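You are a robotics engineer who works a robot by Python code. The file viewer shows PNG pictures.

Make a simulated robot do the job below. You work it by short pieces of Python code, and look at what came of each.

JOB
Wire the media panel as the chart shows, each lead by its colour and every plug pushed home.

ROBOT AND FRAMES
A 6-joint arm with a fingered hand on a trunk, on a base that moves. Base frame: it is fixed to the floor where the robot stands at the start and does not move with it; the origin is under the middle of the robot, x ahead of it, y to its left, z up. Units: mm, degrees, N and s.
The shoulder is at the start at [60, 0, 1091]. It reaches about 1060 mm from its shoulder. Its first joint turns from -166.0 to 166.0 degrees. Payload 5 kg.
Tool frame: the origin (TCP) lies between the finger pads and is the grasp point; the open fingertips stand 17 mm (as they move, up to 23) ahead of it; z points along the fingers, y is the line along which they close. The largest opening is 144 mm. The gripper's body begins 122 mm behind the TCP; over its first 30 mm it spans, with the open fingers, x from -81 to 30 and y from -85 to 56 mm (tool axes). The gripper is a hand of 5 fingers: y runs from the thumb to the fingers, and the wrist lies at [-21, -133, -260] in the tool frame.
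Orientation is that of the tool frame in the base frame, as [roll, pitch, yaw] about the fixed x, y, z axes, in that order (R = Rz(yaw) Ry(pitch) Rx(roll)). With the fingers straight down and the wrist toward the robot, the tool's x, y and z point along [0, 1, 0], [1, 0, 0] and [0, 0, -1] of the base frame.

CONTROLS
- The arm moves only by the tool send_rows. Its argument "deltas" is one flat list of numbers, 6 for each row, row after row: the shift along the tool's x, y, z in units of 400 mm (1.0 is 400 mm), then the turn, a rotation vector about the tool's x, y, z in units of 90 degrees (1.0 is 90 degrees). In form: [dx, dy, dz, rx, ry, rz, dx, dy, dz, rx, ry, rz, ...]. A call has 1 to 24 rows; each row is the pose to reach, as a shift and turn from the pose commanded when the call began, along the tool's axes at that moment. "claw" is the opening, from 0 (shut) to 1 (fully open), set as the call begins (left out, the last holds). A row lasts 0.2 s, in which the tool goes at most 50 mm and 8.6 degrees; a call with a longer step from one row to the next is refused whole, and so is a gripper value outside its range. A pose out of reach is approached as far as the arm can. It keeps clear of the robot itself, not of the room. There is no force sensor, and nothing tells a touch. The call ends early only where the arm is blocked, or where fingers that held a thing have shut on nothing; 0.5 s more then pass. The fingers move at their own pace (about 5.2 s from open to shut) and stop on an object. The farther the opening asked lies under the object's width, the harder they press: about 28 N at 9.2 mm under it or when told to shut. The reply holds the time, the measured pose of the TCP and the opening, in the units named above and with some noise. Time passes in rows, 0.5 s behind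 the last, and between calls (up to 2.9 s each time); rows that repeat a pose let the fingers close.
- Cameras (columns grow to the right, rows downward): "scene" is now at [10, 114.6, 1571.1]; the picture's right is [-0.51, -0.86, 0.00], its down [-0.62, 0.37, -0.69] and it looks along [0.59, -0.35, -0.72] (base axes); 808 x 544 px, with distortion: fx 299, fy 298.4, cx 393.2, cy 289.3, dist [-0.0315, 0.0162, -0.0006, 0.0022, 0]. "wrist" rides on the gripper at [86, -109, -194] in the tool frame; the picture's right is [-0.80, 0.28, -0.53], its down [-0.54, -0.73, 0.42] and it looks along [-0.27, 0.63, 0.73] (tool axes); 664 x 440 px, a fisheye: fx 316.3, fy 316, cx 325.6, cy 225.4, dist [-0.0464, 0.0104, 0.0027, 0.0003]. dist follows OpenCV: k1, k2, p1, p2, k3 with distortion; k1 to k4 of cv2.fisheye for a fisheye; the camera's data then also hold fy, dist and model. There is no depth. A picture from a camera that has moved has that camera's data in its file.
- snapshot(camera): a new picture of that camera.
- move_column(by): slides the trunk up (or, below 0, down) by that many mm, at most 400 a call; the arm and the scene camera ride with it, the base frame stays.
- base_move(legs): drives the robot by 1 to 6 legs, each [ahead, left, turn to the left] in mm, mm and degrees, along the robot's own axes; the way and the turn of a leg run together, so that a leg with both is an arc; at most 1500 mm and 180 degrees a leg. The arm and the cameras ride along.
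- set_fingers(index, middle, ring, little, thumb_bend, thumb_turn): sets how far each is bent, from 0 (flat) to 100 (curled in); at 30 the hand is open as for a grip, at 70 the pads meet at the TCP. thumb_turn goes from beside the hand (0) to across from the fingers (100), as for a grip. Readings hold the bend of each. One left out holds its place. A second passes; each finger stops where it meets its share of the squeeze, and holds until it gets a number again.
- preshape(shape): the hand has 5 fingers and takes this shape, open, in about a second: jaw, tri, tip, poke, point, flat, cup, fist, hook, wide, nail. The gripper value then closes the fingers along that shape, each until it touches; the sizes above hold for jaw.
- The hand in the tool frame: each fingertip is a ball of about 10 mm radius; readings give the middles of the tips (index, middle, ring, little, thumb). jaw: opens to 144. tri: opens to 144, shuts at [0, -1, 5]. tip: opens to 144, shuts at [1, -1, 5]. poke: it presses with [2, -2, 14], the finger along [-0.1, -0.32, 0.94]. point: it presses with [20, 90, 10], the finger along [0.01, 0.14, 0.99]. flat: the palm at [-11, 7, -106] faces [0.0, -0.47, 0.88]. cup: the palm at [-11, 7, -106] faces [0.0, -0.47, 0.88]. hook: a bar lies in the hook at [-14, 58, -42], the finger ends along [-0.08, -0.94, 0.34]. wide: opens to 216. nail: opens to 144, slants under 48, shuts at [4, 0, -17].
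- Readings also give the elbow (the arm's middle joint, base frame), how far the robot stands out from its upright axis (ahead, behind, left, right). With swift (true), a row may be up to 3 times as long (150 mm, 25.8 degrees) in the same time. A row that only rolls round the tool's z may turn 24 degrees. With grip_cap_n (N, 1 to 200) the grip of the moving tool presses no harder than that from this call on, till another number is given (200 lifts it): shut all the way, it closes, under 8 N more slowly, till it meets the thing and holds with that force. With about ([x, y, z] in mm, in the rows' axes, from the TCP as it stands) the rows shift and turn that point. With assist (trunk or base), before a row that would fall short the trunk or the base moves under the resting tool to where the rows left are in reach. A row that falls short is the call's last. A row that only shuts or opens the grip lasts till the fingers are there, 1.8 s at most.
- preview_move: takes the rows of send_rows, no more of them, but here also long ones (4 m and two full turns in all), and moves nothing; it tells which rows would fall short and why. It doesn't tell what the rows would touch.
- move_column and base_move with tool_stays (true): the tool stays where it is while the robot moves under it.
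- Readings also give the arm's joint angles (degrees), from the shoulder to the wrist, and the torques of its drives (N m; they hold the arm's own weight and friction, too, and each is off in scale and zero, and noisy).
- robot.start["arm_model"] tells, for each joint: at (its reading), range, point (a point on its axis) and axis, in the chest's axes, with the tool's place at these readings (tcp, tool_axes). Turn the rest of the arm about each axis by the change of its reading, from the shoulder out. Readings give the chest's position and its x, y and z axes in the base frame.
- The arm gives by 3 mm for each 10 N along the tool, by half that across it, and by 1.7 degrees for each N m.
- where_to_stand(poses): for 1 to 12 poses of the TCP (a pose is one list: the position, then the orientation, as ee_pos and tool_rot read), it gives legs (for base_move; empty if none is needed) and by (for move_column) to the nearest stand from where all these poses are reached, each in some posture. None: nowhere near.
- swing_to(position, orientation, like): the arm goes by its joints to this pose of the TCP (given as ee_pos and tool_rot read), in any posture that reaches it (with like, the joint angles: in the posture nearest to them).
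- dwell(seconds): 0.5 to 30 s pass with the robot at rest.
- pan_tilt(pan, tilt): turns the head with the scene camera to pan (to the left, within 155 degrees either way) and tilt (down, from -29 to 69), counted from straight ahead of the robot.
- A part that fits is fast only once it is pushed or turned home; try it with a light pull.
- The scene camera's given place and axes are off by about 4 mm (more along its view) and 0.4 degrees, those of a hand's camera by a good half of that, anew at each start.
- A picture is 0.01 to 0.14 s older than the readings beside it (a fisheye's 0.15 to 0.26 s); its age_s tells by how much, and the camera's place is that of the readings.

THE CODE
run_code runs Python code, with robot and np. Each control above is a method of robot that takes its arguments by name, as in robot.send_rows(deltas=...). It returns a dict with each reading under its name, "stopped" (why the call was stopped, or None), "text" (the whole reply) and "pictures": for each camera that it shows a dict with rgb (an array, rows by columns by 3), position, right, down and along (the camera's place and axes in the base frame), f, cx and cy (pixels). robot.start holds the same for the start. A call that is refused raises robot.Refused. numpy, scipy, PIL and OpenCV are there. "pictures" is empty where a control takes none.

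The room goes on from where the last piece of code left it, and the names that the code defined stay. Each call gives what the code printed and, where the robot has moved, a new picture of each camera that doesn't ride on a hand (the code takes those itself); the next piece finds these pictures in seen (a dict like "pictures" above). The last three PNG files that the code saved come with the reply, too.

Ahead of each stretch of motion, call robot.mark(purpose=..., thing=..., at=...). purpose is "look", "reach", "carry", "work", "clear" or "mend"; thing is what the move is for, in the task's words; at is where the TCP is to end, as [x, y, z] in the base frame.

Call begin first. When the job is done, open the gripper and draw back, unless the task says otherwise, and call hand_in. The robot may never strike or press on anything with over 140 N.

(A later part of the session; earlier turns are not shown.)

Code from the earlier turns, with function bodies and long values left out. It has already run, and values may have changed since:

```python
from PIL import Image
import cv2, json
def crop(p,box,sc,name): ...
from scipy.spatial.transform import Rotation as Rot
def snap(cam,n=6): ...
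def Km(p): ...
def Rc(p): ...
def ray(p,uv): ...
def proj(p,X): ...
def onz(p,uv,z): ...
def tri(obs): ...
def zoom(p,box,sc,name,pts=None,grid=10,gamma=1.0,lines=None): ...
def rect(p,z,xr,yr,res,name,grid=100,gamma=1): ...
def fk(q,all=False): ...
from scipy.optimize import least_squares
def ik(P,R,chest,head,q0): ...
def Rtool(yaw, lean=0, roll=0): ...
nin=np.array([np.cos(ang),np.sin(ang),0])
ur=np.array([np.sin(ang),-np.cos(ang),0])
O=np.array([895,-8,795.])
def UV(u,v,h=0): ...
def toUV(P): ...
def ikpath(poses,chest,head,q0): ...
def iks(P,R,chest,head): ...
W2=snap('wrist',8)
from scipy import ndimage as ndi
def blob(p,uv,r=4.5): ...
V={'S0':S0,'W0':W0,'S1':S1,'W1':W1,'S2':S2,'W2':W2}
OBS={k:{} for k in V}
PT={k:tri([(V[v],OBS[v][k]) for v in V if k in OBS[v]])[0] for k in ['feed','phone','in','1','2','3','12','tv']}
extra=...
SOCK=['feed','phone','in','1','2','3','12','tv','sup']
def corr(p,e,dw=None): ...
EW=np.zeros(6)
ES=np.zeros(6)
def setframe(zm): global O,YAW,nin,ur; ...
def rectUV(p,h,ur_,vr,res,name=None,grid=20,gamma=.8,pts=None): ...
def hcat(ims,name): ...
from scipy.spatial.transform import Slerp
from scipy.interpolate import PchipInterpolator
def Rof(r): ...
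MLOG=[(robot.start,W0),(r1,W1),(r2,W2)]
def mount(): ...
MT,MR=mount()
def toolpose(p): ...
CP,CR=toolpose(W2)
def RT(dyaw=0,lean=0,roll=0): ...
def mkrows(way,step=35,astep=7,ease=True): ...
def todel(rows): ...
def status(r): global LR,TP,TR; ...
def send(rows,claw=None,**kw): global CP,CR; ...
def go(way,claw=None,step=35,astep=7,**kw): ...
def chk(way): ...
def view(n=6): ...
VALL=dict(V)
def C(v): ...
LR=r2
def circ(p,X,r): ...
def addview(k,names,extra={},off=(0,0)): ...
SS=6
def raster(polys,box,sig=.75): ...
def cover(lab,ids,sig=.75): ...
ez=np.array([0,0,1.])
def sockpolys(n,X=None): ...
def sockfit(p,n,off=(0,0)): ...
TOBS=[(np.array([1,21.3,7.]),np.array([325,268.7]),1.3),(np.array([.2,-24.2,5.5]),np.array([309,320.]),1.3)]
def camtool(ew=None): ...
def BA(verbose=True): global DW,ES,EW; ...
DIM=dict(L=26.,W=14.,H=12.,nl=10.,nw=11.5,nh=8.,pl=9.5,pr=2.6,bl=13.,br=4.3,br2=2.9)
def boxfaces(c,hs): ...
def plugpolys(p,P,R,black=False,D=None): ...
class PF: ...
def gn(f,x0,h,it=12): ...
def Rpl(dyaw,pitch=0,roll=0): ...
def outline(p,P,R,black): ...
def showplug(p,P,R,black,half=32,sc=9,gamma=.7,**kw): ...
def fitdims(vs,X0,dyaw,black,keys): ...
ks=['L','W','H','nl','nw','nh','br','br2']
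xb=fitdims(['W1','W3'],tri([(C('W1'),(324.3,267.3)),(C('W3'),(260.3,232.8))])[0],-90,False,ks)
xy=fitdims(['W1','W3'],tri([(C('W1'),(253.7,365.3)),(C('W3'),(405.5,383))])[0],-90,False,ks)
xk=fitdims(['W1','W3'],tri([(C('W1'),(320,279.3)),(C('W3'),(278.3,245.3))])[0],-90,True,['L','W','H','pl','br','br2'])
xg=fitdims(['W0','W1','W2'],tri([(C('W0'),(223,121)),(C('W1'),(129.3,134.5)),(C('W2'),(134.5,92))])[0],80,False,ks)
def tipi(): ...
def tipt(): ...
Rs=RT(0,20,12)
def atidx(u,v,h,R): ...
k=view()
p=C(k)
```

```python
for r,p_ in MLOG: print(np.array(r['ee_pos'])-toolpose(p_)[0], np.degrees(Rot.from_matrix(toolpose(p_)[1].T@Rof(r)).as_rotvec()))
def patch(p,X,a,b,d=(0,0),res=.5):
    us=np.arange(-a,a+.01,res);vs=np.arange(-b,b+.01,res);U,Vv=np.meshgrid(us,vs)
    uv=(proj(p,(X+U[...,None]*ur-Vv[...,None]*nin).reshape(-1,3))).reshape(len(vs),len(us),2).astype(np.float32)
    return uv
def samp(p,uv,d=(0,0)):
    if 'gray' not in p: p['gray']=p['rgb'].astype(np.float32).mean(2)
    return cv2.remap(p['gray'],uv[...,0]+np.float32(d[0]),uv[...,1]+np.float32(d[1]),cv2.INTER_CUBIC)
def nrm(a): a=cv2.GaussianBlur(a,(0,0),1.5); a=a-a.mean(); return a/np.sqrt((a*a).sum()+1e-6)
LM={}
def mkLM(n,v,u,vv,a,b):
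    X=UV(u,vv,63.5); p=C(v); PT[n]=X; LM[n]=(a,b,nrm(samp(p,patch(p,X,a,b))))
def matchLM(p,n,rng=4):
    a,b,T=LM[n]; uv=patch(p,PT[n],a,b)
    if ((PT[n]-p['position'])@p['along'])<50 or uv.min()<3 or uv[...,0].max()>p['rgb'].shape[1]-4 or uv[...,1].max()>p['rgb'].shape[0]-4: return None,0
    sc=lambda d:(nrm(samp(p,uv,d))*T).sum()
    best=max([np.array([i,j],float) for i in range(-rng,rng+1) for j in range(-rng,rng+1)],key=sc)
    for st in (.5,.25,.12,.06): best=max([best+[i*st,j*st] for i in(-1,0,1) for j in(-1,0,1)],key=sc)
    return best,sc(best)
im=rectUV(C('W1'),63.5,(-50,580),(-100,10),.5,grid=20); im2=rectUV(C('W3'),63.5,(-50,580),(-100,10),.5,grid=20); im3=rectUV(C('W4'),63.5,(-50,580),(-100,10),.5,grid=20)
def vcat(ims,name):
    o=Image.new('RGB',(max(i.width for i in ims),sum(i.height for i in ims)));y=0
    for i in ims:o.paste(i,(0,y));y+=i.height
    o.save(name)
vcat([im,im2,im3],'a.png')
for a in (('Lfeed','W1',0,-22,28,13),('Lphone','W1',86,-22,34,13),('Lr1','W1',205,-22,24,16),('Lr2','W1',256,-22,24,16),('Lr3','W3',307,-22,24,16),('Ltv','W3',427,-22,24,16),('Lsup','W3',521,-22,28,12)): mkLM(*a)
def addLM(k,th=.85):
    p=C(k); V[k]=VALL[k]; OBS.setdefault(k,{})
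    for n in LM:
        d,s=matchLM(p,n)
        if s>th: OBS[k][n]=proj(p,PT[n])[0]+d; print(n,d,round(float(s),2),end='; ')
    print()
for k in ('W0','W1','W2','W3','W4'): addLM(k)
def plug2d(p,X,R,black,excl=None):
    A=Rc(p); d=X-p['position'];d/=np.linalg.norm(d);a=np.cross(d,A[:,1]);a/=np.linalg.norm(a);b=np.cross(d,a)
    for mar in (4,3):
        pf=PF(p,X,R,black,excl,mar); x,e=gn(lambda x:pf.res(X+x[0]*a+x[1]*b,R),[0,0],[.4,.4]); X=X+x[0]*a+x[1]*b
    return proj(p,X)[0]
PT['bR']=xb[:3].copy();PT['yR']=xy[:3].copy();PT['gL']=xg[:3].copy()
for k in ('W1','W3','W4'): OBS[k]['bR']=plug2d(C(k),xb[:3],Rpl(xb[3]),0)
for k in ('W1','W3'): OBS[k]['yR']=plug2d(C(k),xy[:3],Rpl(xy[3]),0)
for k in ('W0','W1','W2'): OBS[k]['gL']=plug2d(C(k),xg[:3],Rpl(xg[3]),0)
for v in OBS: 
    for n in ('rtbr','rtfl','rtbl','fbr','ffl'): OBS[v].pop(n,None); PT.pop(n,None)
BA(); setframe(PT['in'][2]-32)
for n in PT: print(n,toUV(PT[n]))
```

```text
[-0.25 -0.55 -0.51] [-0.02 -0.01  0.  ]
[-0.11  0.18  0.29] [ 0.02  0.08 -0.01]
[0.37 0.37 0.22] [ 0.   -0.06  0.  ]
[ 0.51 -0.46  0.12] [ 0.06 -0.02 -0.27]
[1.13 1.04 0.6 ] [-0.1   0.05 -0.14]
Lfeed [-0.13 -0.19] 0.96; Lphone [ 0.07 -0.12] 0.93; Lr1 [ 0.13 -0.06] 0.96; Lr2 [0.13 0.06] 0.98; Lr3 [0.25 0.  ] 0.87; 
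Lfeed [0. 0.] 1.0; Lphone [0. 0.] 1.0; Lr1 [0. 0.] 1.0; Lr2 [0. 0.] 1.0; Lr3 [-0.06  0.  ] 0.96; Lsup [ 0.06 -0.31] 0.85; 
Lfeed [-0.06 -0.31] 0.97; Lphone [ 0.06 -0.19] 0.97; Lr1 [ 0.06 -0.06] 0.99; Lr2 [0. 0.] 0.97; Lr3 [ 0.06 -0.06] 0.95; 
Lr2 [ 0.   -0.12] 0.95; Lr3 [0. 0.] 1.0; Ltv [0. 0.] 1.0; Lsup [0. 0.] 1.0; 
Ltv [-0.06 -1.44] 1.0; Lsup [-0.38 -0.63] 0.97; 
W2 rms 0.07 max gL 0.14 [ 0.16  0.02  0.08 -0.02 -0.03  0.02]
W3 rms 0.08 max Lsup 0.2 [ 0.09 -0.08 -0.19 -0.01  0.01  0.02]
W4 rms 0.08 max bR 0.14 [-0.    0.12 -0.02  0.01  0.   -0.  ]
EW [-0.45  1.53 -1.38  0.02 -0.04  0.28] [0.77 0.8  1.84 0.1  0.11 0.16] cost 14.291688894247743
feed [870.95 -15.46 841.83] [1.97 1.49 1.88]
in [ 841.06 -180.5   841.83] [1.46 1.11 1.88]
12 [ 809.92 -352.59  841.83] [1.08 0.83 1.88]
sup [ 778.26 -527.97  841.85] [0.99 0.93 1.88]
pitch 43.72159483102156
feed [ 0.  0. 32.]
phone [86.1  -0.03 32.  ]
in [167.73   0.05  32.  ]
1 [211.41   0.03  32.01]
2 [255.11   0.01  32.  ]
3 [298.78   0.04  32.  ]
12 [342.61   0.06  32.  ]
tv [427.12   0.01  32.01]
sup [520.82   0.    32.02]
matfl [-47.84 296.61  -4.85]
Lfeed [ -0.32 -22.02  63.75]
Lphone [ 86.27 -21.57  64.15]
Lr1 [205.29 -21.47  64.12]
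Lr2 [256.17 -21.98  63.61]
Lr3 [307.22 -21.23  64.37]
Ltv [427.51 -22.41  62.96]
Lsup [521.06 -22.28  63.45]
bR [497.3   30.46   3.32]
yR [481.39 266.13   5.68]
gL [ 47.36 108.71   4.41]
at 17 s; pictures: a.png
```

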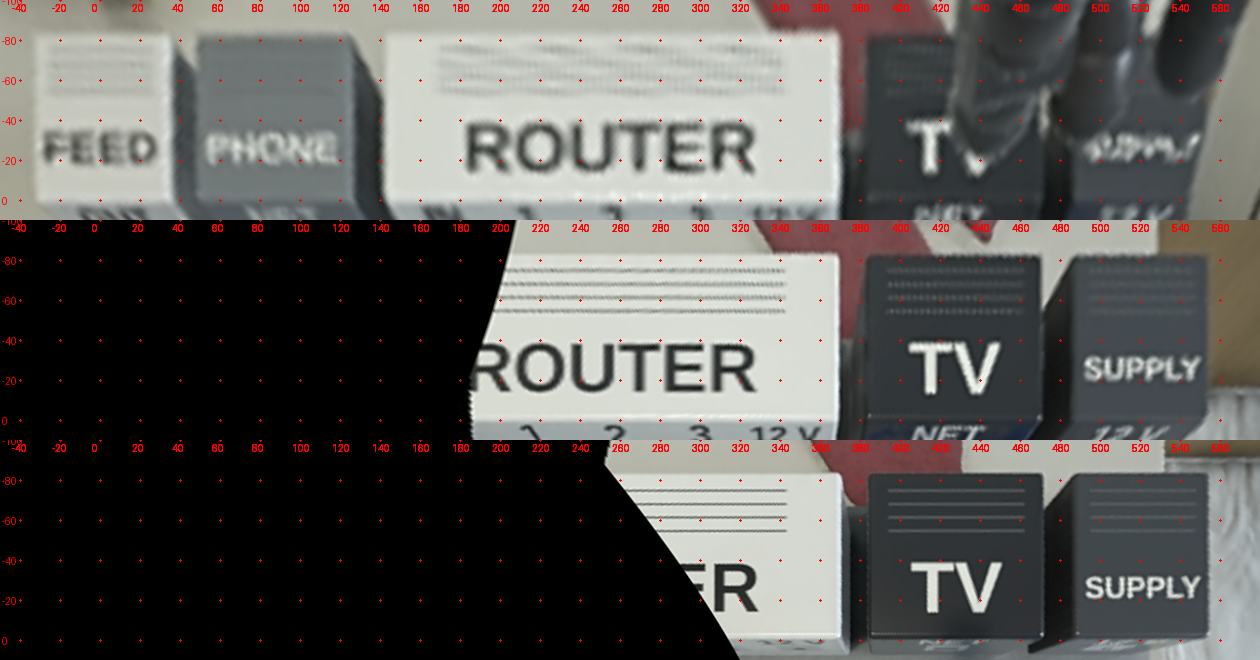

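```python
SGV=np.array([.45,.45,.45,.08,.08,.08]); FLAT=['bR','yR','gL']; ZOBS=[]
def BA(verbose=True):
    global EW,ES,DW
    ks=list(PT); vs=list(V)
    x0=np.r_[EW,ES,np.concatenate([DW.get(v,np.zeros(6)) for v in vs]),np.concatenate([PT[k] for k in ks])]
    def un(x): return x[:6],x[6:12],x[12:12+6*len(vs)].reshape(-1,6),x[12+6*len(vs):].reshape(-1,3)
    def f(x,rep=False):
        ew,es,dw,P=un(x); r=[ew/[1.6,1.6,2.5,.2,.2,.2],es/[3,3,5,.35,.35,.35]]
        ct=camtool(ew)
        for X,uv,s in TOBS: r.append((proj(ct,X)[0]-uv)/s)
        for i,v in enumerate(vs):
            sg=np.array([2.5,2.5,.45,.08,.08,.15]) if v in('S0','W0') else SGV
            r.append(dw[i]/sg)
            kk=list(OBS[v])
            if not kk: continue
            e=proj(corr(V[v],ew if v[0]=='W' else es,dw[i]),P[[ks.index(k) for k in kk]])-np.array([OBS[v][k] for k in kk])
            s=np.array([.15 if (k in SOCK or k in LM) else .35 for k in kk])[:,None]
            r.append((e/s).ravel())
            if rep and (np.abs(e).max()>.7 or i>=len(vs)-4): print(v,'rms',np.sqrt((e**2).mean()).round(2),'max',kk[np.abs(e).max(1).argmax()],np.abs(e).max().round(2),dw[i])
        r.append((dw[0]-dw[1])[[0,1,5]]/[.6,.6,.08])
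        S=P[[ks.index(k) for k in SOCK]]; r.append((S[:,2]-S[:,2].mean())/.1)
        for grp in (list(LM),FLAT):
            z=P[[ks.index(k) for k in grp],2]; r.append((z-z.mean())/.15)
        for k,z,s in ZOBS: r.append([(P[ks.index(k),2]-z)/s])
        d=S[-1,:2]-S[0,:2]; d/=np.linalg.norm(d); n=np.array([-d[1],d[0]]); t=S[:,:2]@n; r.append((t-t.mean())/.15)
        return np.concatenate(r)
    s=least_squares(f,x0,loss='soft_l1',f_scale=2,max_nfev=12); EW,ES,dw,P=un(s.x); DW={**DW,**dict(zip(vs,dw))}
    for k,X in zip(ks,P): PT[k]=X
    sd=np.sqrt(np.diag(np.linalg.pinv(s.jac.T@s.jac)))
    setframe(PT['in'][2]-32)
    if verbose:
        f(s.x,True); print('EW',EW,sd[:6],'cost',s.cost)
        for k in ('feed','in','12','sup'): print(k,PT[k],un(sd)[3][ks.index(k)])
        print('pitch',np.linalg.norm(PT['12']-PT['in'])/4,'top',toUV(PT['Ltv'])[2],'bR',toUV(PT['bR']))
OBS['W1'].pop('Lsup')
BA()
```

```text
S2 rms 0.07 max 3 0.21 [ 0.04 -0.07  0.05 -0.02 -0.03 -0.03]
W2 rms 0.06 max phone 0.12 [ 0.24  0.06 -0.03 -0.03 -0.03  0.03]
W3 rms 0.06 max yR 0.15 [ 0.27 -0.27 -0.54 -0.01 -0.    0.04]
W4 rms 0.05 max bR 0.07 [-0.08  0.34  0.17  0.02  0.01 -0.01]
EW [-0.35  1.61 -1.17  0.   -0.06  0.26] [0.75 0.8  1.79 0.1  0.11 0.16] cost 18.614364263153455
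feed [871.4  -15.12 840.98] [1.84 1.46 1.69]
in [ 841.48 -180.37  840.97] [1.31 1.11 1.69]
12 [ 810.31 -352.7   840.97] [0.91 0.82 1.69]
sup [ 778.63 -528.31  840.99] [0.84 0.78 1.69]
pitch 43.783365370498736 top 63.94071517585644 bR [497.34  31.11   4.49]
at 17 s; pictures: none, as the robot has not moved
```

```python
def status(r):
    global LR,TP,TR
    LR=r; p=robot.snapshot(camera='wrist')['pictures']['wrist']; MLOG.append((r,{k:v for k,v in p.items() if k!='rgb'})); TP,TR=toolpose(p)
    ft=np.array(r['fingertips'])
    print('t',r['time'],'stop',r['stopped'],'| TCP uvh',toUV(TP),'err cam',toUV(TP)-toUV(CP),'ee',toUV(r['ee_pos'])-toUV(CP),'rot err',np.degrees(Rot.from_matrix(CR.T@TR).as_rotvec()),np.degrees(Rot.from_matrix(CR.T@Rof(r)).as_rotvec()),'grip',r['grip_width'])
    print('   idx',ft[0],'thumb',ft[4],'uvh',toUV(TP+TR@ft[0]),toUV(TP+TR@ft[4]),'q',r['joint angles'],'tq',r['joint torques'],'chest',r['chest position'])
robot.mark(purpose='reach',thing='right plug of the black lead',at=atidx(475.5,45,8.5,Rs).tolist())
go([(atidx(475.5,45,8.5,Rs),Rs)],step=7)
k=view(); p=C(k)
zoom(p,(250,200,380,330),8,'b.png',gamma=.7,lines=outline(p,PT['bR'],Rpl(xb[3]),0),pts=proj(p,[PT[n] for n in PT]))
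addLM(k)
```

```text
t 18.0 stop None | TCP uvh [454.28  47.77  19.47] err cam [-1.69 -0.58  0.44] ee [-1.87 -1.28  0.5 ] rot err [-0.09 -0.18 -0.18] [ 0.03 -0.15 -0.47] grip 24.3
   idx [ 1.  21.3  7. ] thumb [  0.2 -24.2   5.5] uvh [473.83  44.39   8.99] [429.54  45.8   19.45] q [28.3, 15.3, 0.0, 113.0, -47.2, 37.8, 99.1] tq [-0.11, -21.53, -2.1, -14.38, -1.12, -0.68, -0.01] chest [169.6, -128.7, 980.8]
view W5
Ltv [-2.75  2.  ] 1.0; Lsup [-2.13  1.37] 0.96;
at 18 s; pictures: scene, b.png
```

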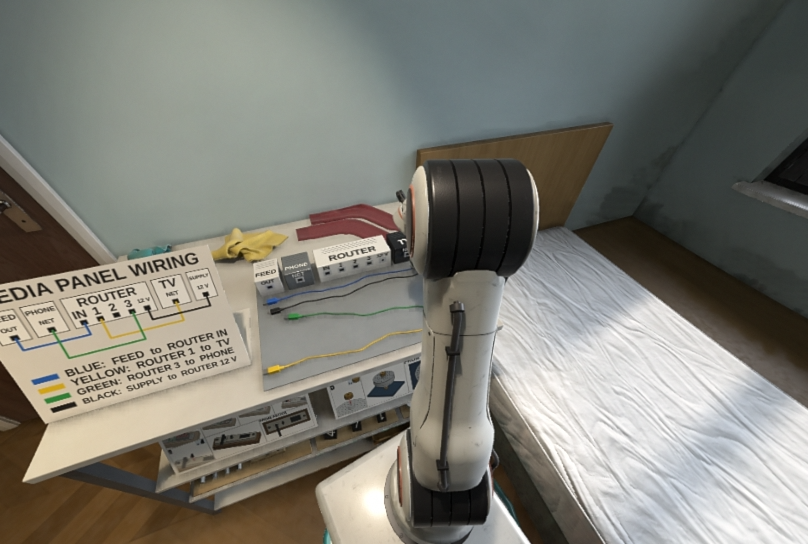

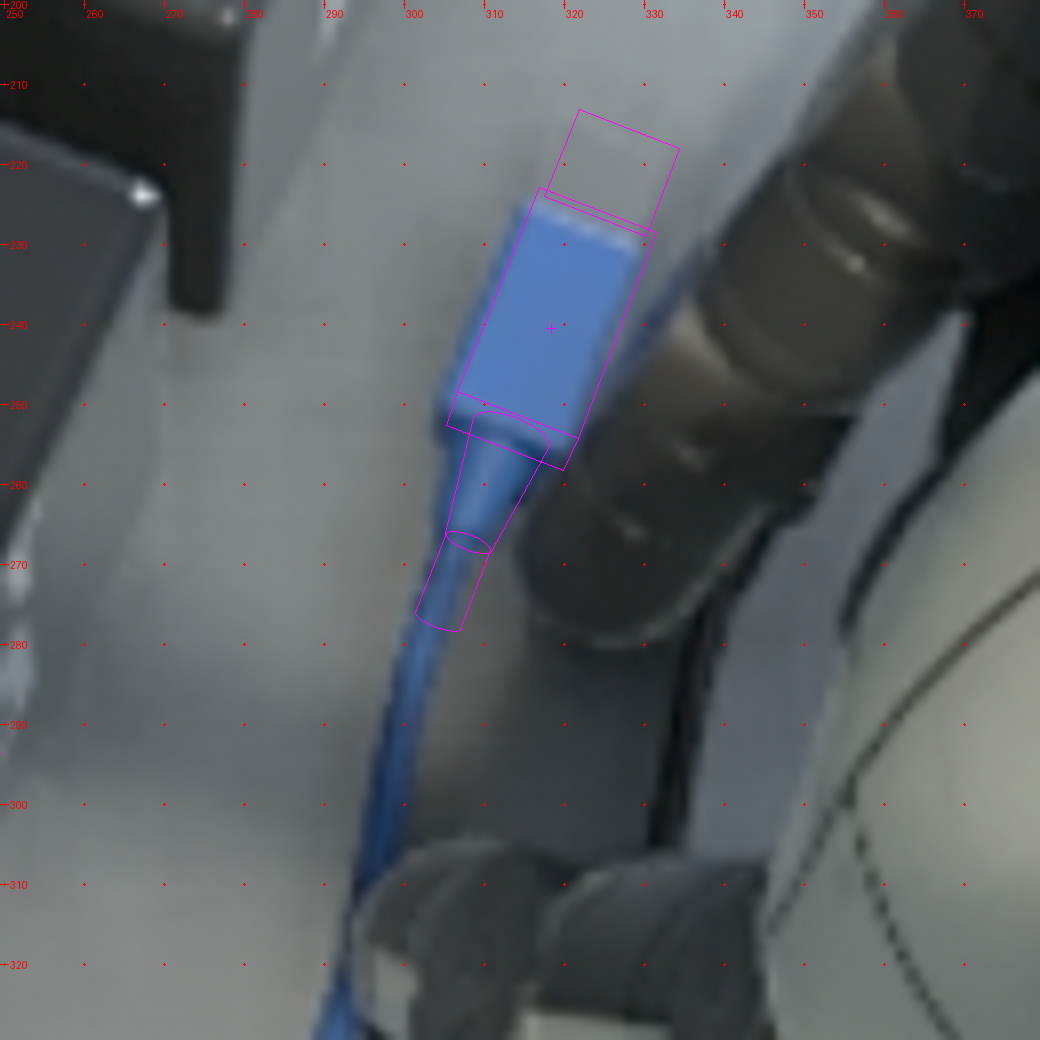

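```python
robot.mark(purpose='work',thing='right plug of the black lead (draw it clear of the blue plug)',at=atidx(490,150,9,Rs).tolist())
go([(atidx(480,58,9,Rs),Rs,8),(atidx(492,150,9,Rs),Rs,16)])
k=view(); p=C(k); a=zoom(p,(150,120,450,420),2.3,None,gamma=.7,grid=50); addLM(k)
robot.mark(purpose='reach',thing='right plug of the blue lead',at=atidx(474,16,26,Rs).tolist())
go([(atidx(488,142,24,Rs),Rs,12),(atidx(480,90,36,Rs),Rs,30),(atidx(474,18,27,Rs),Rs,25)])
k=view(); p=C(k); b=zoom(p,(150,120,450,420),2.3,None,gamma=.7,grid=50,lines=outline(p,PT['bR'],Rpl(xb[3]),0)); addLM(k)
hcat([a,b],'a.png')
```

```text
t 20.4 stop None | TCP uvh [470.59 154.5   20.64] err cam [-1.88  1.15  1.11] ee [-1.79  0.07  0.2 ] rot err [-0.05 -0.2  -0.19] [-0.17 -0.15 -0.47] grip 27.2
   idx [ 3.6 21.3  5.1] thumb [  0.2 -24.2   5.5] uvh [490.67 149.31  12.75] [445.85 152.53  20.63] q [35.4, 2.3, 0.0, 129.5, -46.1, 30.7, 96.6] tq [-0.4, -15.63, -1.89, -14.68, -0.79, -0.83, -0.01] chest [169.3, -128.7, 980.8]
view W6
Ltv [0.19 1.19] 1.0; Lsup [0.44 1.12] 0.97; 
t 22.3 stop None | TCP uvh [451.13  24.35  35.66] err cam [-2.78  1.21  0.75] ee [-2.04 -0.16 -0.48] rot err [-0.04 -0.26 -0.22] [-0.2  -0.23 -0.36] grip 30.8
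   idx [10.2 23.7  6.1] thumb [  0.2 -24.2   5.5] uvh [473.8   12.6   28.54] [426.38  22.41  35.64] q [27.1, 17.2, 0.0, 107.9, -45.9, 41.6, 96.0] tq [0.96, -23.28, -2.37, -15.22, -1.29, -0.99, 0.0] chest [169.7, -128.7, 980.8]
view W7
Ltv [-1.44  1.31] 0.97; Lsup [-0.81 -0.19] 0.96;
at 22 s; pictures: scene, a.png
```

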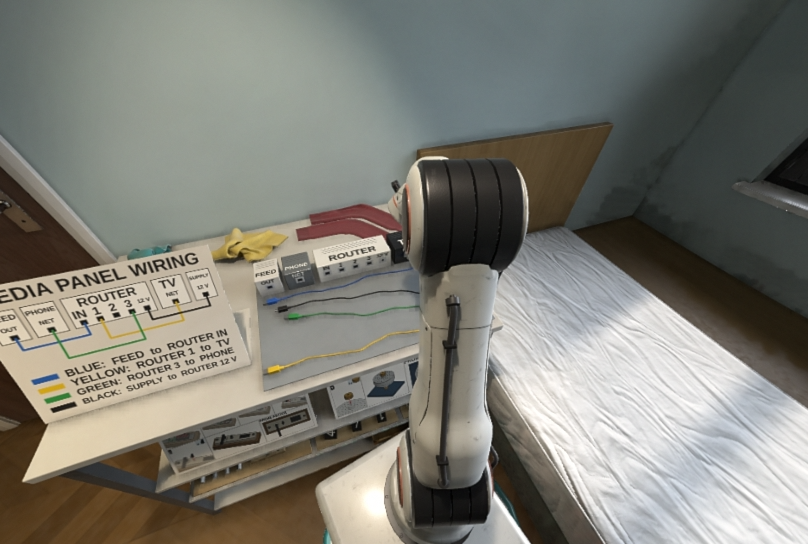

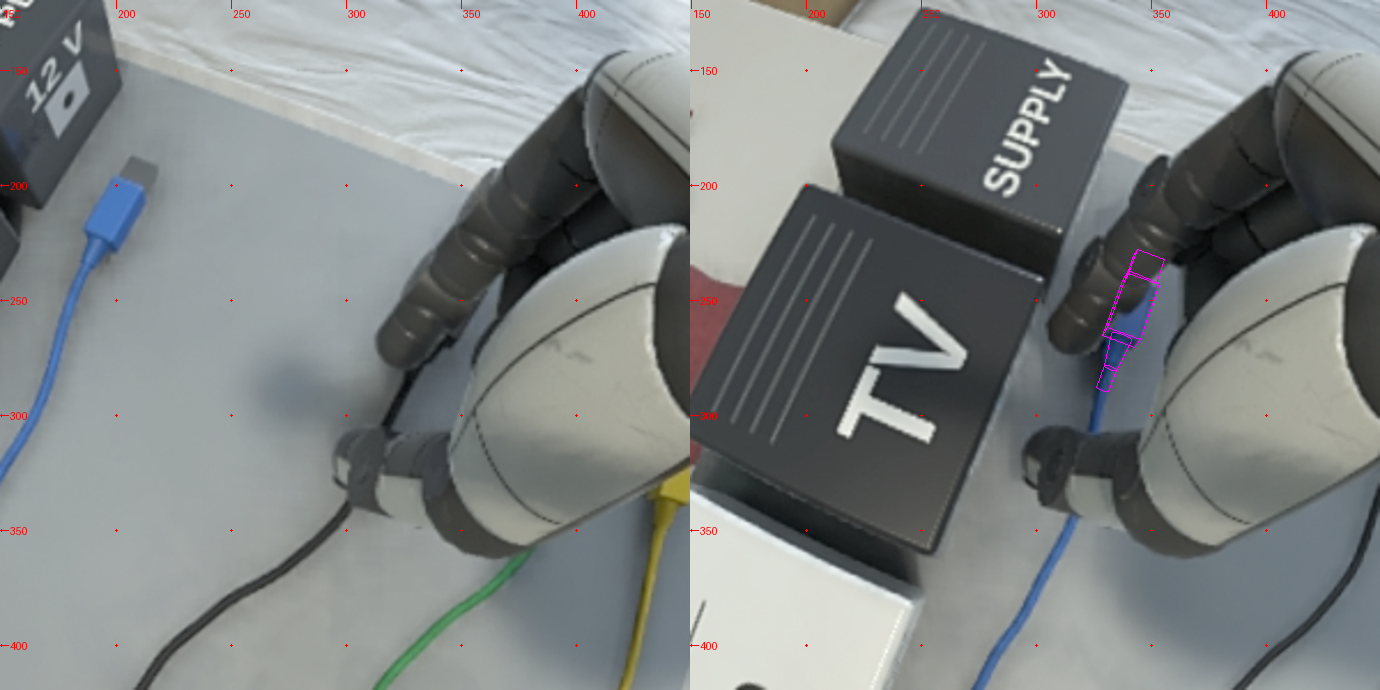

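```python
for r,_ in MLOG[-4:]: print(r['text'].split('joint angles')[0])
zoom(VALL['W7'],(0,0,664,440),2,'a.png',grid=50,gamma=.7)
hcat([zoom(VALL[k],(285,130,435,340),3,None,gamma=.55,grid=50) for k in ('W5','W6','W7')],'b.png')
```

```text
time: 16.6
ee_pos: [742.9, -452.8, 847.9]
tool_rot: [-167.5, -19.4, -14.0]
grip_width: 24.3
shape: tip
bend: [62.0, 93.0, 95.0, 96.0, 63.0, 100.0]
fingertips: [[1.0, 21.3, 7.0], [-12.9, -5.2, -67.4], [-34.2, -9.9, -78.2], [-50.6, -11.4, -87.8], [0.2, -24.2, 5.5]]

time: 18.0
ee_pos: [744.3, -453.6, 828.5]
tool_rot: [-167.4, -19.5, -14.0]
grip_width: 24.3
shape: tip
bend: [62.0, 93.0, 95.0, 96.0, 63.0, 100.0]
fingertips: [[1.0, 21.3, 7.0], [-12.9, -5.2, -67.4], [-34.2, -9.9, -78.2], [-50.6, -11.4, -87.8], [0.2, -24.2, 5.5]]

time: 20.4
ee_pos: [636.7, -451.0, 828.7]
tool_rot: [-167.6, -19.5, -14.0]
grip_width: 27.2
shape: tip
bend: [64.0, 93.0, 95.0, 96.0, 63.0, 100.0]
fingertips: [[3.6, 21.3, 5.1], [-14.8, -4.7, -67.2], [-34.2, -9.9, -78.2], [-50.6, -11.4, -87.8], [0.2, -24.2, 5.5]]

time: 22.3
ee_pos: [768.4, -455.7, 843.4]
tool_rot: [-167.6, -19.4, -14.1]
grip_width: 30.8
shape: tip
bend: [63.0, 93.0, 95.0, 96.0, 63.0, 100.0]
fingertips: [[10.2, 23.7, 6.1], [-20.2, -5.1, -67.1], [-35.8, -10.0, -78.0], [-51.2, -11.3, -87.7], [0.2, -24.2, 5.5]]
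at 22 s; pictures: a.png, b.png
```

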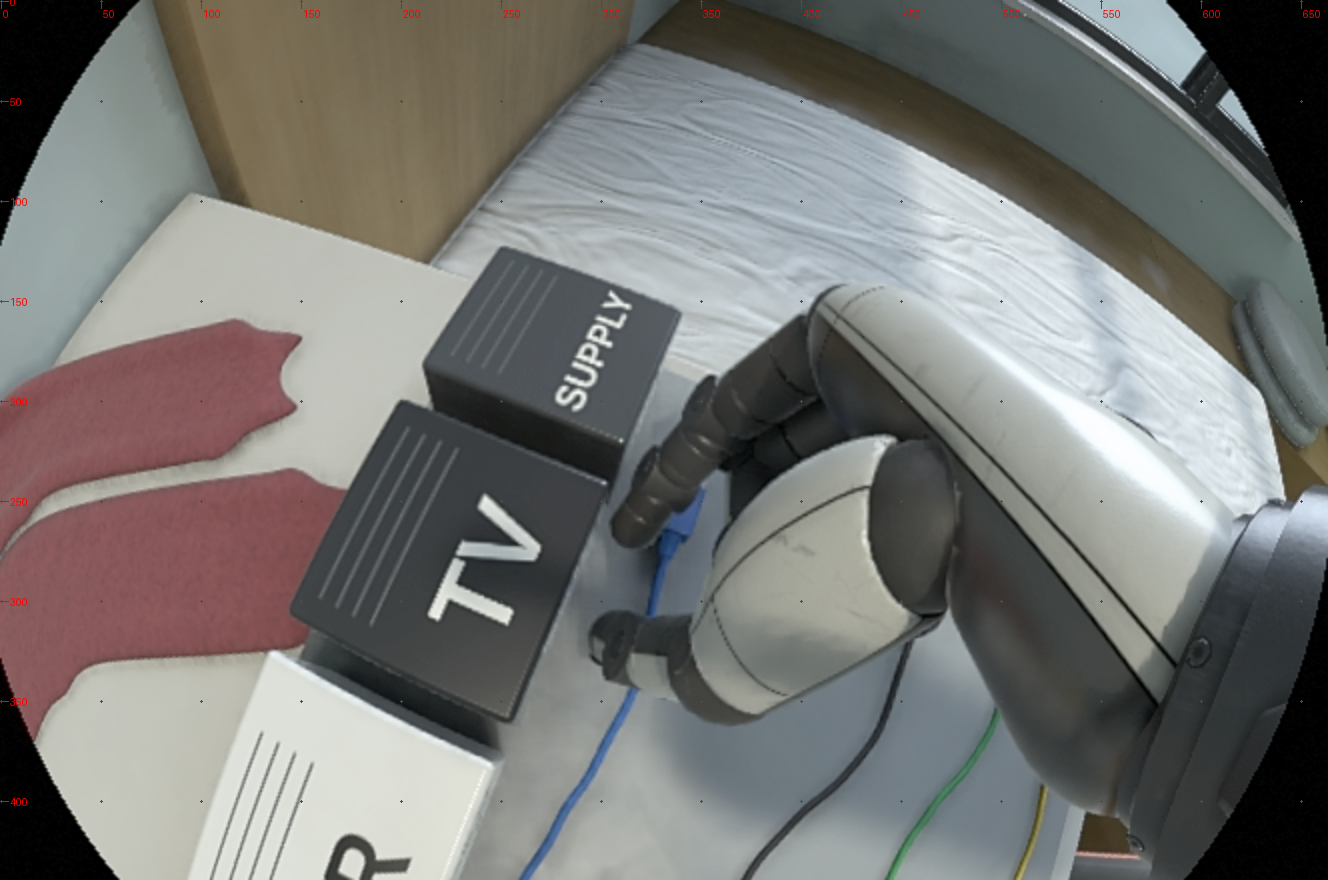

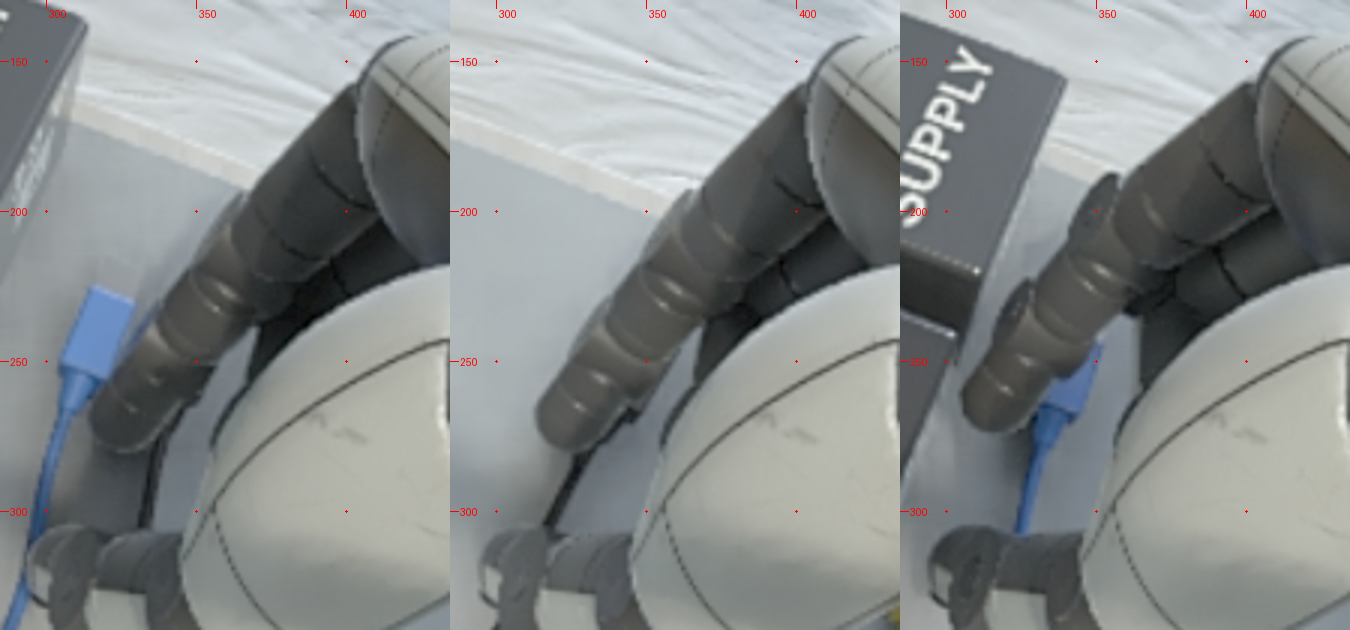

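```python
SGV=np.array([.8,.8,.8,.15,.15,.15])
for a in (('Ltv1','W4',399,-64,11,14),('Ltv2','W4',456,-64,11,14),('Lsu1','W4',499,-64,10,14),('Lsu2','W4',543,-64,10,14),('Lr4','W4',338,-64,14,14),('Lr5','W3',318,-24,14,16)): mkLM(*a)
for k in ('W3','W4','W5','W6','W7'): addLM(k,.88)
for k in ('W5','W6'): OBS[k]['bR']=plug2d(C(k),PT['bR'],Rpl(xb[3]),0)
for n in ('3','12','tv','sup'):
    print(n,proj(C('W6'),PT[n])); OBS['W6'][n]=sockfit(C('W6'),n); print(OBS['W6'][n])
BA()
def toolof(k):
    p=C(k); ct=camtool(); R=Rc(p)@Rc(ct).T; return p['position']-R@ct['position'],R
for k,(r,p_) in zip(('W3','W4','W5','W6','W7'),MLOG[-5:]):
    P,R=toolof(k); print(k,'idx',toUV(P+R@VALL[k]['tips'][0]),'vis-cam',toUV(P)-toUV(toolpose(p_)[0]),'vis-ee',toUV(P)-toUV(r['ee_pos']))
print('vis-cmd',toUV(P)-toUV(CP))
```

```text
Lr2 [ 0.   -0.06] 0.95; Lr3 [0. 0.] 1.0; Ltv [-0.06  0.06] 1.0; Lsup [ 0.06 -0.06] 1.0; Ltv1 [ 0.19 -0.44] 0.95; Ltv2 [-0.38 -0.12] 0.94; Lsu1 [ 0.32 -0.38] 0.92; Lsu2 [-0.56  0.06] 0.91; Lr4 [ 0.82 -0.94] 0.96; Lr5 [0. 0.] 1.0; 
Ltv [ 0.   -0.06] 1.0; Lsup [-0.06  0.  ] 0.97; Ltv1 [0. 0.] 1.0; Ltv2 [0. 0.] 1.0; Lsu1 [0. 0.] 1.0; Lsu2 [0. 0.] 1.0; Lr4 [0. 0.] 1.0; 
Ltv [-2.75  2.  ] 1.0; Lsup [-2.13  1.37] 0.96; Ltv1 [-2.56  1.56] 1.0; Ltv2 [-2.38  1.38] 1.0; Lsu1 [-2.31  1.43] 0.99; Lsu2 [-2.12  1.37] 0.98; Lr4 [-2.31  0.93] 1.0; 
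Ltv [0.19 1.19] 1.0; Lsup [0.44 1.12] 0.97; Ltv1 [0.06 0.94] 0.99; Ltv2 [0.19 0.93] 0.99; Lsu1 [0.32 0.87] 0.97; Lsu2 [0.18 1.07] 0.96; Lr5 [0.19 1.12] 0.99; 
Ltv [-1.44  1.31] 0.97; Lsup [-0.81 -0.19] 0.96; Ltv1 [-2.38  1.38] 0.99; Ltv2 [-1.88  0.32] 0.99; Lsu1 [-1.25 -0.57] 0.98; Lsu2 [-1.   -0.81] 0.97; Lr4 [-2.25  1.43] 0.99; 
3 [[ 63.6  393.93]]
[ 63.85 395.05]
12 [[ 79.49 347.84]]
[ 79.74 349.09]
tv [[121.92 254.15]]
[122.29 255.4 ]
sup [[178.88 161.57]]
[179.13 162.94]
W3 rms 0.22 max Lr4 0.79 [ 0.23 -0.13 -0.45  0.05  0.    0.08]
W4 rms 0.14 max Ltv 0.36 [-0.09  0.53  0.36  0.08 -0.08 -0.05]
W5 rms 0.15 max bR 0.36 [-0.26 -0.11  0.17 -0.27  0.21 -0.08]
W6 rms 0.05 max Ltv 0.15 [ 0.06  0.02  0.07 -0.14 -0.15  0.06]
W7 rms 0.36 max Lsu2 0.7 [ 0.09 -0.5  -0.79 -0.03  0.16 -0.04]
EW [-0.26  1.53 -0.85  0.04 -0.05  0.27] [0.74 0.79 1.77 0.1  0.11 0.15] cost 85.93404701451504
feed [871.39 -15.13 840.95] [1.77 1.44 1.69]
in [ 841.47 -180.37  840.95] [1.27 1.1  1.69]
12 [ 810.29 -352.63  840.95] [0.91 0.84 1.69]
sup [ 778.65 -528.17  840.96] [0.84 0.82 1.69]
pitch 43.76646325813619 top 63.8782855094114 bR [497.32  31.13   4.51]
W3 idx [468.66 133.67  93.28] vis-cam [-0.12 -0.36 -0.55] vis-ee [-0.49  0.23 -0.67]
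W4 idx [473.42  46.09  28.05] vis-cam [-0.87 -0.    0.24] vis-ee [ 0.36  0.93 -0.36]
W5 idx [475.22  45.42   9.66] vis-cam [1.34 0.98 0.56] vis-ee [1.52 1.68 0.5 ]
W6 idx [491.09 148.47  12.97] vis-cam [ 0.42 -0.79  0.15] vis-ee [0.32 0.29 1.05]
W7 idx [474.51  13.11  27.87] vis-cam [ 0.71  0.49 -0.68] vis-ee [-0.04  1.86  0.55]
vis-cmd [-2.08  1.7   0.07]
at 22 s; pictures: none, as the robot has not moved
```

```python
for i in range(4):
    q=robot.snapshot(camera='wrist'); p_=q['pictures']['wrist']; p=corr(p_,EW)
    print(q['taken'],p_['age_s'],p_['position'],VALL['W7']['position'],[matchLM(p,n)[0] for n in ('Ltv','Lsup','Ltv1','Lsu2','Lr4')])
```

```text
0.191 [ 794.  -395.1 1073.6] [ 794.  -395.1 1073.6] [array([-0.94,  0.69]), array([-0.62, -0.37]), array([-1.69,  1.07]), array([-0.69, -0.93]), array([-1.88,  2.07])]
 0.191 [ 794.  -395.1 1073.6] [ 794.  -395.1 1073.6] [array([-0.94,  0.69]), array([-0.62, -0.37]), array([-1.69,  1.07]), array([-0.75, -0.81]), array([-1.88,  2.07])]
 0.191 [ 794.  -395.1 1073.6] [ 794.  -395.1 1073.6] [array([-0.94,  0.69]), array([-0.62, -0.37]), array([-1.69,  1.07]), array([-0.69, -0.93]), array([-1.88,  2.07])]
 0.191 [ 794.  -395.1 1073.6] [ 794.  -395.1 1073.6] [array([-0.94,  0.69]), array([-0.62, -0.37]), array([-1.69,  1.07]), array([-0.69, -0.93]), array([-1.88,  2.07])]
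at 22 s; pictures: none, as the robot has not moved
```

```python
def corr(p,e,dw=None):
    q=dict(p); R=Rc(p); q['position']=p['position']+R@e[:3]; R=R@Rot.from_rotvec(np.radians(e[3:6])).as_matrix()
    if len(e)>6:
        q['f']=p['f']*(1+e[6]/100); q['fy']=p['fy']*(1+(e[6]+e[7])/100); q['cx']=p['cx']+e[8]; q['cy']=p['cy']+e[9]; q['dist']=p['dist']+np.array([e[10]/100,0,0,0])
    if dw is not None:
        q['position']=q['position']+dw[:3]; R=Rot.from_rotvec(np.radians(dw[3:])).as_matrix()@R
    q['right'],q['down'],q['along']=R.T; return q
EW=np.r_[EW[:6],np.zeros(5)]; EWS=np.array([1.6,1.6,2.5,.2,.2,.2,.4,.1,1.5,1.5,.4])
def BA(verbose=True,nf=40):
    global EW,ES,DW
    ks=list(PT); vs=list(V); n0=17
    x0=np.r_[EW,ES,np.concatenate([DW.get(v,np.zeros(6)) for v in vs]),np.concatenate([PT[k] for k in ks])]
    def un(x): return x[:11],x[11:n0],x[n0:n0+6*len(vs)].reshape(-1,6),x[n0+6*len(vs):].reshape(-1,3)
    def f(x,rep=False):
        ew,es,dw,P=un(x); r=[ew/EWS,es/[3,3,5,.35,.35,.35]]
        ct=camtool(ew)
        for X,uv,s in TOBS: r.append((proj(ct,X)[0]-uv)/s)
        for i,v in enumerate(vs):
            sg=np.array([2.5,2.5,.8,.15,.15,.2]) if v in('S0','W0') else SGV
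            r.append(dw[i]/sg)
            kk=list(OBS[v])
            if not kk: continue
            e=proj(corr(V[v],ew if v[0]=='W' else es,dw[i]),P[[ks.index(k) for k in kk]])-np.array([OBS[v][k] for k in kk])
            s=np.array([.15 if (k in SOCK or k in LM) else .35 for k in kk])[:,None]
            r.append((e/s).ravel())
            if rep and (np.abs(e).max()>.6 or i>=len(vs)-5): print(v,'rms',np.sqrt((e**2).mean()).round(2),'max',kk[np.abs(e).max(1).argmax()],np.abs(e).max().round(2),dw[i])
        r.append((dw[0]-dw[1])[[0,1,5]]/[1,1,.15])
        S=P[[ks.index(k) for k in SOCK]]; r.append((S[:,2]-S[:,2].mean())/.1)
        for grp in (list(LM),FLAT):
            z=P[[ks.index(k) for k in grp],2]; r.append((z-z.mean())/.15)
        for k,z,s in ZOBS: r.append([(P[ks.index(k),2]-z)/s])
        d=S[-1,:2]-S[0,:2]; d/=np.linalg.norm(d); n=np.array([-d[1],d[0]]); t=S[:,:2]@n; r.append((t-t.mean())/.15)
        return np.concatenate(r)
    x=x0.copy()
    for it in range(4):
        r=f(x); J=np.array([(f(x+d)-r)/1e-3 for d in np.eye(len(x))*1e-3]).T; w=1/np.sqrt(1+(r/2)**2); H=J.T@(J*w[:,None]); x=x-np.linalg.solve(H,J.T@(r*w))
    EW,ES,dw,P=un(x); DW={**DW,**dict(zip(vs,dw))}
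    for k,X in zip(ks,P): PT[k]=X
    sd=np.sqrt(np.diag(np.linalg.pinv(H)))
    setframe(PT['in'][2]-32)
    if verbose:
        r=f(x,True); print('EW',EW,sd[:11],'cost',(r**2).sum()/2)
        for k in ('feed','in','12','sup'): print(k,PT[k],un(sd)[3][ks.index(k)])
        print('pitch',np.linalg.norm(PT['12']-PT['in'])/4,'top',toUV(PT['Ltv'])[2],'bR',toUV(PT['bR']))
BA()
for k,(r,p_) in zip(('W3','W4','W5','W6','W7'),MLOG[-5:]):
    P,R=toolof(k); print(k,'idx',toUV(P+R@VALL[k]['tips'][0]),'vis-cam',toUV(P)-toUV(toolpose(p_)[0]),'vis-ee',toUV(P)-toUV(r['ee_pos']))
print('vis-cmd',toUV(P)-toUV(CP))
for k in ('W3','W4','W7'): print(k,{n:(proj(C(k),PT[n])[0]-OBS[k][n]).round(2).tolist() for n in OBS[k]})
```

```text
W3 rms 0.15 max Lsu2 0.44 [ 0.09  0.14 -0.12  0.04 -0.02  0.07]
W4 rms 0.12 max Lr4 0.24 [ 0.4   1.46  0.18 -0.02 -0.02 -0.08]
W5 rms 0.08 max Lsu1 0.17 [-0.8  -0.17  0.18 -0.14  0.03  0.01]
W6 rms 0.06 max Ltv1 0.16 [ 0.18 -0.04  0.68 -0.05 -0.07  0.12]
W7 rms 0.09 max Lsu2 0.14 [ 0.2  -0.87 -1.87  0.1   0.08 -0.  ]
EW [-0.24  1.54 -1.07  0.1  -0.01  0.16 -0.36  0.04  0.54  0.11  0.06] [0.84 0.81 1.79 0.14 0.14 0.15 0.27 0.08 0.87 0.77 0.13] cost 47.47429503382323
feed [871.04 -12.71 841.95] [1.67 1.62 1.7 ]
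in [ 841.45 -178.6   841.94] [1.22 1.14 1.7 ]
12 [ 810.62 -351.48  841.94] [0.89 0.81 1.7 ]
sup [ 779.35 -527.46  841.96] [0.83 0.85 1.7 ]
pitch 43.90197429494938 top 64.12853000720168 bR [498.84  31.12   4.35]
W3 idx [470.43 134.22  92.66] vis-cam [-0.34 -0.24 -0.19] vis-ee [-0.71  0.34 -0.31]
W4 idx [475.06  46.42  27.05] vis-cam [-1.45 -0.13  0.19] vis-ee [-0.23  0.8  -0.41]
W5 idx [476.94  45.58   8.41] vis-cam [0.88 0.76 0.34] vis-ee [1.06 1.46 0.28]
W6 idx [492.78 149.12  12.5 ] vis-cam [ 0.19 -0.62  0.7 ] vis-ee [0.09 0.46 1.61]
W7 idx [476.54  13.11  25.57] vis-cam [ 0.47  0.07 -1.94] vis-ee [-0.28  1.44 -0.71]
vis-cmd [-2.32  1.27 -1.19]
W3 {'1': [0.03, 0.03], '2': [-0.01, -0.01], '3': [-0.01, -0.03], '12': [-0.0, -0.05], 'tv': [-0.03, -0.02], 'sup': [-0.08, 0.1], 'Lr2': [-0.01, 0.06], 'Lr3': [-0.01, -0.02], 'Ltv': [0.06, -0.17], 'Lsup': [-0.08, 0.04], 'bR': [0.08, -0.19], 'yR': [-0.08, -0.09], 'Ltv1': [-0.07, 0.1], 'Ltv2': [0.42, -0.09], 'Lsu1': [-0.25, 0.2], 'Lsu2': [0.44, -0.12], 'Lr4': [-0.27, 0.21], 'Lr5': [0.07, -0.12]}
W4 {'Ltv': [0.03, 0.21], 'Lsup': [0.08, -0.06], 'bR': [0.16, 0.06], 'Ltv1': [-0.1, 0.13], 'Ltv2': [-0.06, 0.0], 'Lsu1': [0.04, -0.15], 'Lsu2': [-0.1, 0.06], 'Lr4': [0.06, -0.24]}
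W7 {'Ltv': [-0.09, -0.0], 'Lsup': [0.1, -0.13], 'Ltv1': [0.07, -0.12], 'Ltv2': [0.05, -0.03], 'Lsu1': [-0.07, 0.13], 'Lsu2': [-0.04, 0.14], 'Lr4': [-0.01, 0.05]}
at 22 s; pictures: none, as the robot has not moved
```

```python
def mkrows(way,step=35,astep=7,ease=True):
    Ps=[CP]+[np.array(w[0],float) for w in way]; Rs=[CR]+[w[1] for w in way]
    ds=[max(np.linalg.norm(Ps[i+1]-Ps[i])/(way[i][2] if len(way[i])>2 else step),np.degrees(Rot.from_matrix(Rs[i].T@Rs[i+1]).magnitude())/astep,1e-2) for i in range(len(way))]
    T=np.r_[0,np.cumsum(ds)]; f=PchipInterpolator(T,np.array(Ps)); sl=Slerp(T,Rot.from_matrix(Rs))
    n=max(1,int(np.ceil(T[-1]-1e-6)))
    while True:
        if ease and n>=3: w=np.r_[.5,np.ones(n-1),.45,.08]
        elif ease: w=np.r_[np.ones(n),.15]
        else: w=np.ones(n)
        ts=np.minimum(np.cumsum(w)/w.sum()*T[-1],T[-1]); P=f(np.r_[0,ts])
        if np.linalg.norm(np.diff(P,axis=0),axis=1).max()<49: break
        n+=1
    return [(f(t),sl(t).as_matrix()) for t in ts]
def dUV(u=0,v=0,h=0): return u*ur-v*nin+h*ez
OFF=dUV(-1.8,.6,-.3)   # true minus commanded
robot.mark(purpose='work',thing='right plug of the blue lead (draw it clear of the boxes)',at=atidx(480,88,10,Rs).tolist())
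go([(atidx(476,15.5,9.5,Rs)-OFF,Rs,7),(atidx(478,28,9.5,Rs)-OFF,Rs,8),(atidx(481,88,9.5,Rs)-OFF,Rs,14)])
k=view(); p=C(k); a=zoom(p,(150,120,450,420),2.3,None,gamma=.7,grid=50)
robot.mark(purpose='reach',thing='right plug of the blue lead',at=UV(492,88,15).tolist())
way=[(CP+dUV(2,-2,14),Rs,10),(UV(480,100,62),RT(-35,20),20)]
chk(way+[(UV(495,90,15),RT(-75,20))])
go(way,claw=.2)
k=view(); p=C(k); b=zoom(p,(150,120,450,420),2.3,None,gamma=.7,grid=50); addLM(k)
hcat([a,b],'a.png')
```

```text
t 25.0 stop None | TCP uvh [458.16  99.11  16.43] err cam [-1.9   0.08 -0.49] ee [-1.05  1.37 -0.36] rot err [-0.01 -0.2  -0.19] [ 0.03 -0.15 -0.47] grip 30.2
   idx [ 9.4 22.8  6.2] thumb [  0.2 -24.2   5.5] uvh [479.91  88.13   9.13] [433.43  97.1   16.43] q [30.7, 8.7, 0.0, 122.0, -47.9, 34.2, 100.2] tq [0.74, -19.84, -2.54, -14.41, -1.08, -0.9, 0.03] chest [169.4, -128.7, 980.8]
view W8
rows 15 end q [ 22.  40.   0.  79. -66. 109. 133.] max joint step 8.8 max err 0.0 min q6 35.0
t 27.3 stop None | TCP uvh [479.15  98.56  64.23] err cam [-0.85 -1.44  2.23] ee [-1.25 -0.58  0.56] rot err [ 0.04 -0.11 -0.28] [ 0.07 -0.2  -0.47] grip 34.5
   idx [ 8.  25.4  6.2] thumb [ -0.1 -26.5   4. ] uvh [505.52 105.11  61.15] [458.1   82.42  60.41] q [19.3, 17.2, 0.0, 106.6, -68.5, 78.0, 123.8] tq [0.78, -21.79, -1.62, -13.83, -2.15, 0.13, 0.0] chest [169.7, -128.6, 980.8]
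view W9
Ltv [-3.06 -1.63] 0.98; Lsup [-2.   -1.63] 0.96; Ltv2 [-2.56 -2.07] 1.0; Lsu1 [-2.06 -1.63] 0.99; Lsu2 [-1.69 -1.87] 0.98;
at 27 s; pictures: scene, a.png
```

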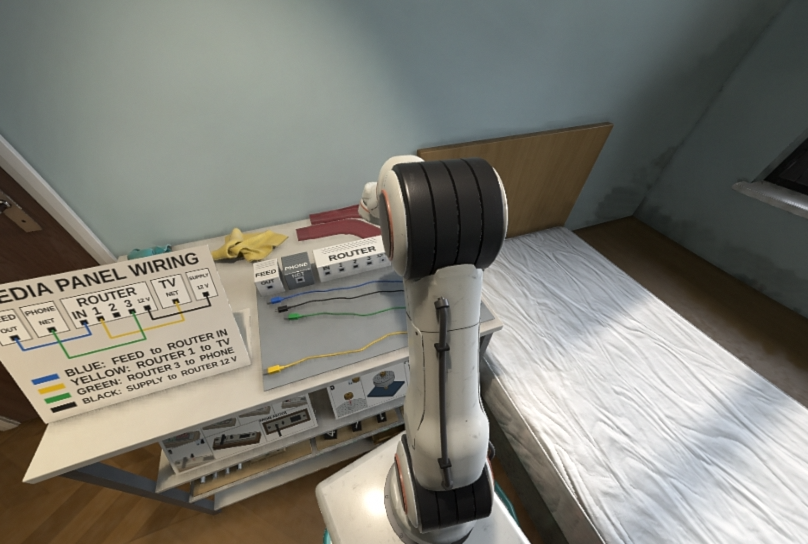

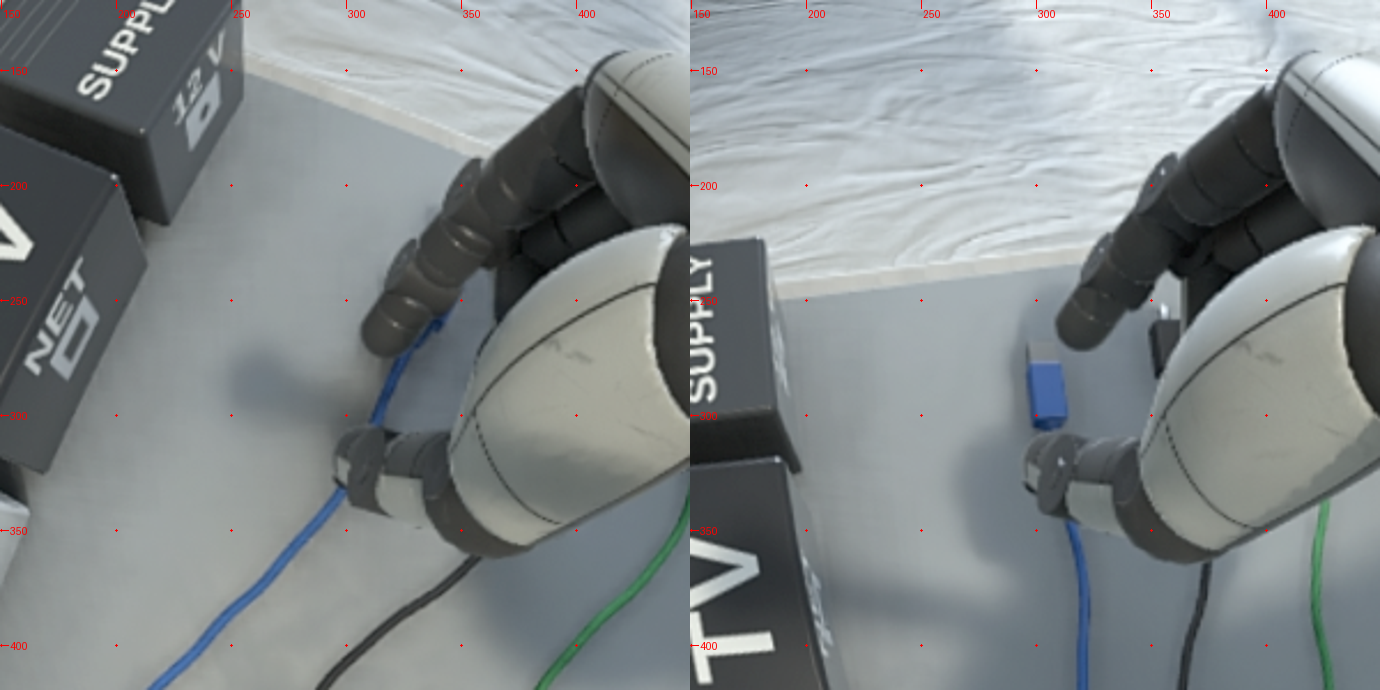

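```python
print(LR['fingertips'])
def pnp(k,verbose=True):
    p0=VALL[k]; kk=list(OBS.get(k,{}))
    if kk:
        f=lambda d:np.r_[d/SGV,((proj(corr(p0,EW,d),[PT[n] for n in kk])-np.array([OBS[k][n] for n in kk]))/.17).ravel()]
        s=least_squares(f,np.zeros(6),loss='soft_l1',f_scale=2); DW[k]=s.x; e=np.sqrt((s.fun[6:]**2).mean())*.17
    else: e=0
    P,R=toolof(k)
    if verbose: print('pnp',k,len(kk),'rms %.2f'%e,'TCP',toUV(P),'vis-cmd',toUV(P)-toUV(CP),'rot',np.degrees(Rot.from_matrix(CR.T@R).as_rotvec()))
    return P,R
def handmask(p,th=None):
    return None
def fitflat(k,uv,dyaw,black,excl=None,h=None):
    p=C(k); z=PT['bR'][2] if h is None else O[2]+h; X=onz(p,uv,z+1); x=np.r_[X[:2],dyaw]
    for mar in (5,3):
        pf=PF(p,np.r_[x[:2],z],Rpl(x[2]),black,excl,mar); x,e=gn(lambda x:pf.res(np.r_[x[:2],z],Rpl(x[2])),x,[.5,.5,2])
    X=np.r_[x[:2],z]; print('plug at',toUV(X),'heading %.1f'%x[2],'rms %.2f'%e); return X,x[2]
pnp('W9')
Xp,hp=fitflat('W9',(304.5,291),-95,0)
a=showplug(C('W9'),Xp,Rpl(hp),0)
way=[(Xp+dUV(0,0,36),RT(hp,0))]
chk(way+[(Xp,RT(hp,0))])
print(robot.preview_move(deltas=todel(mkrows(way+[(Xp-dUV(0,0,10),RT(hp,0))])))['text'])
a.save('a.png')
rectUV(corr(seen['scene'],ES),3,(-100,600),(-60,330),.5,'b.png',grid=50)
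```

```text
[[8.0, 25.4, 6.2], [-20.5, -8.2, -70.5], [-37.0, -10.0, -78.5], [-51.4, -10.9, -88.4], [-0.1, -26.5, 4.0]]
pnp W9 5 rms 0.10 TCP [478.23 100.2   63.95] vis-cmd [-1.77  0.2   1.95] rot [ 0.07 -0.3  -0.42]
plug at [503.89 103.91   4.35] heading -98.2 rms 1.38
rows 13 end q [ 33.  51.   0.  59. -60. 135. 115.] max joint step 7.0 max err 0.0 min q6 81.0
every row is in reach
fingertips at the last pose, as now bent (base frame): [[654.0, -489.0, 798.0], [695.0, -473.0, 874.0], [702.0, -457.0, 883.0], [708.0, -443.0, 892.0], [706.0, -497.0, 800.0]]
at 27 s; pictures: scene, a.png, b.png
```

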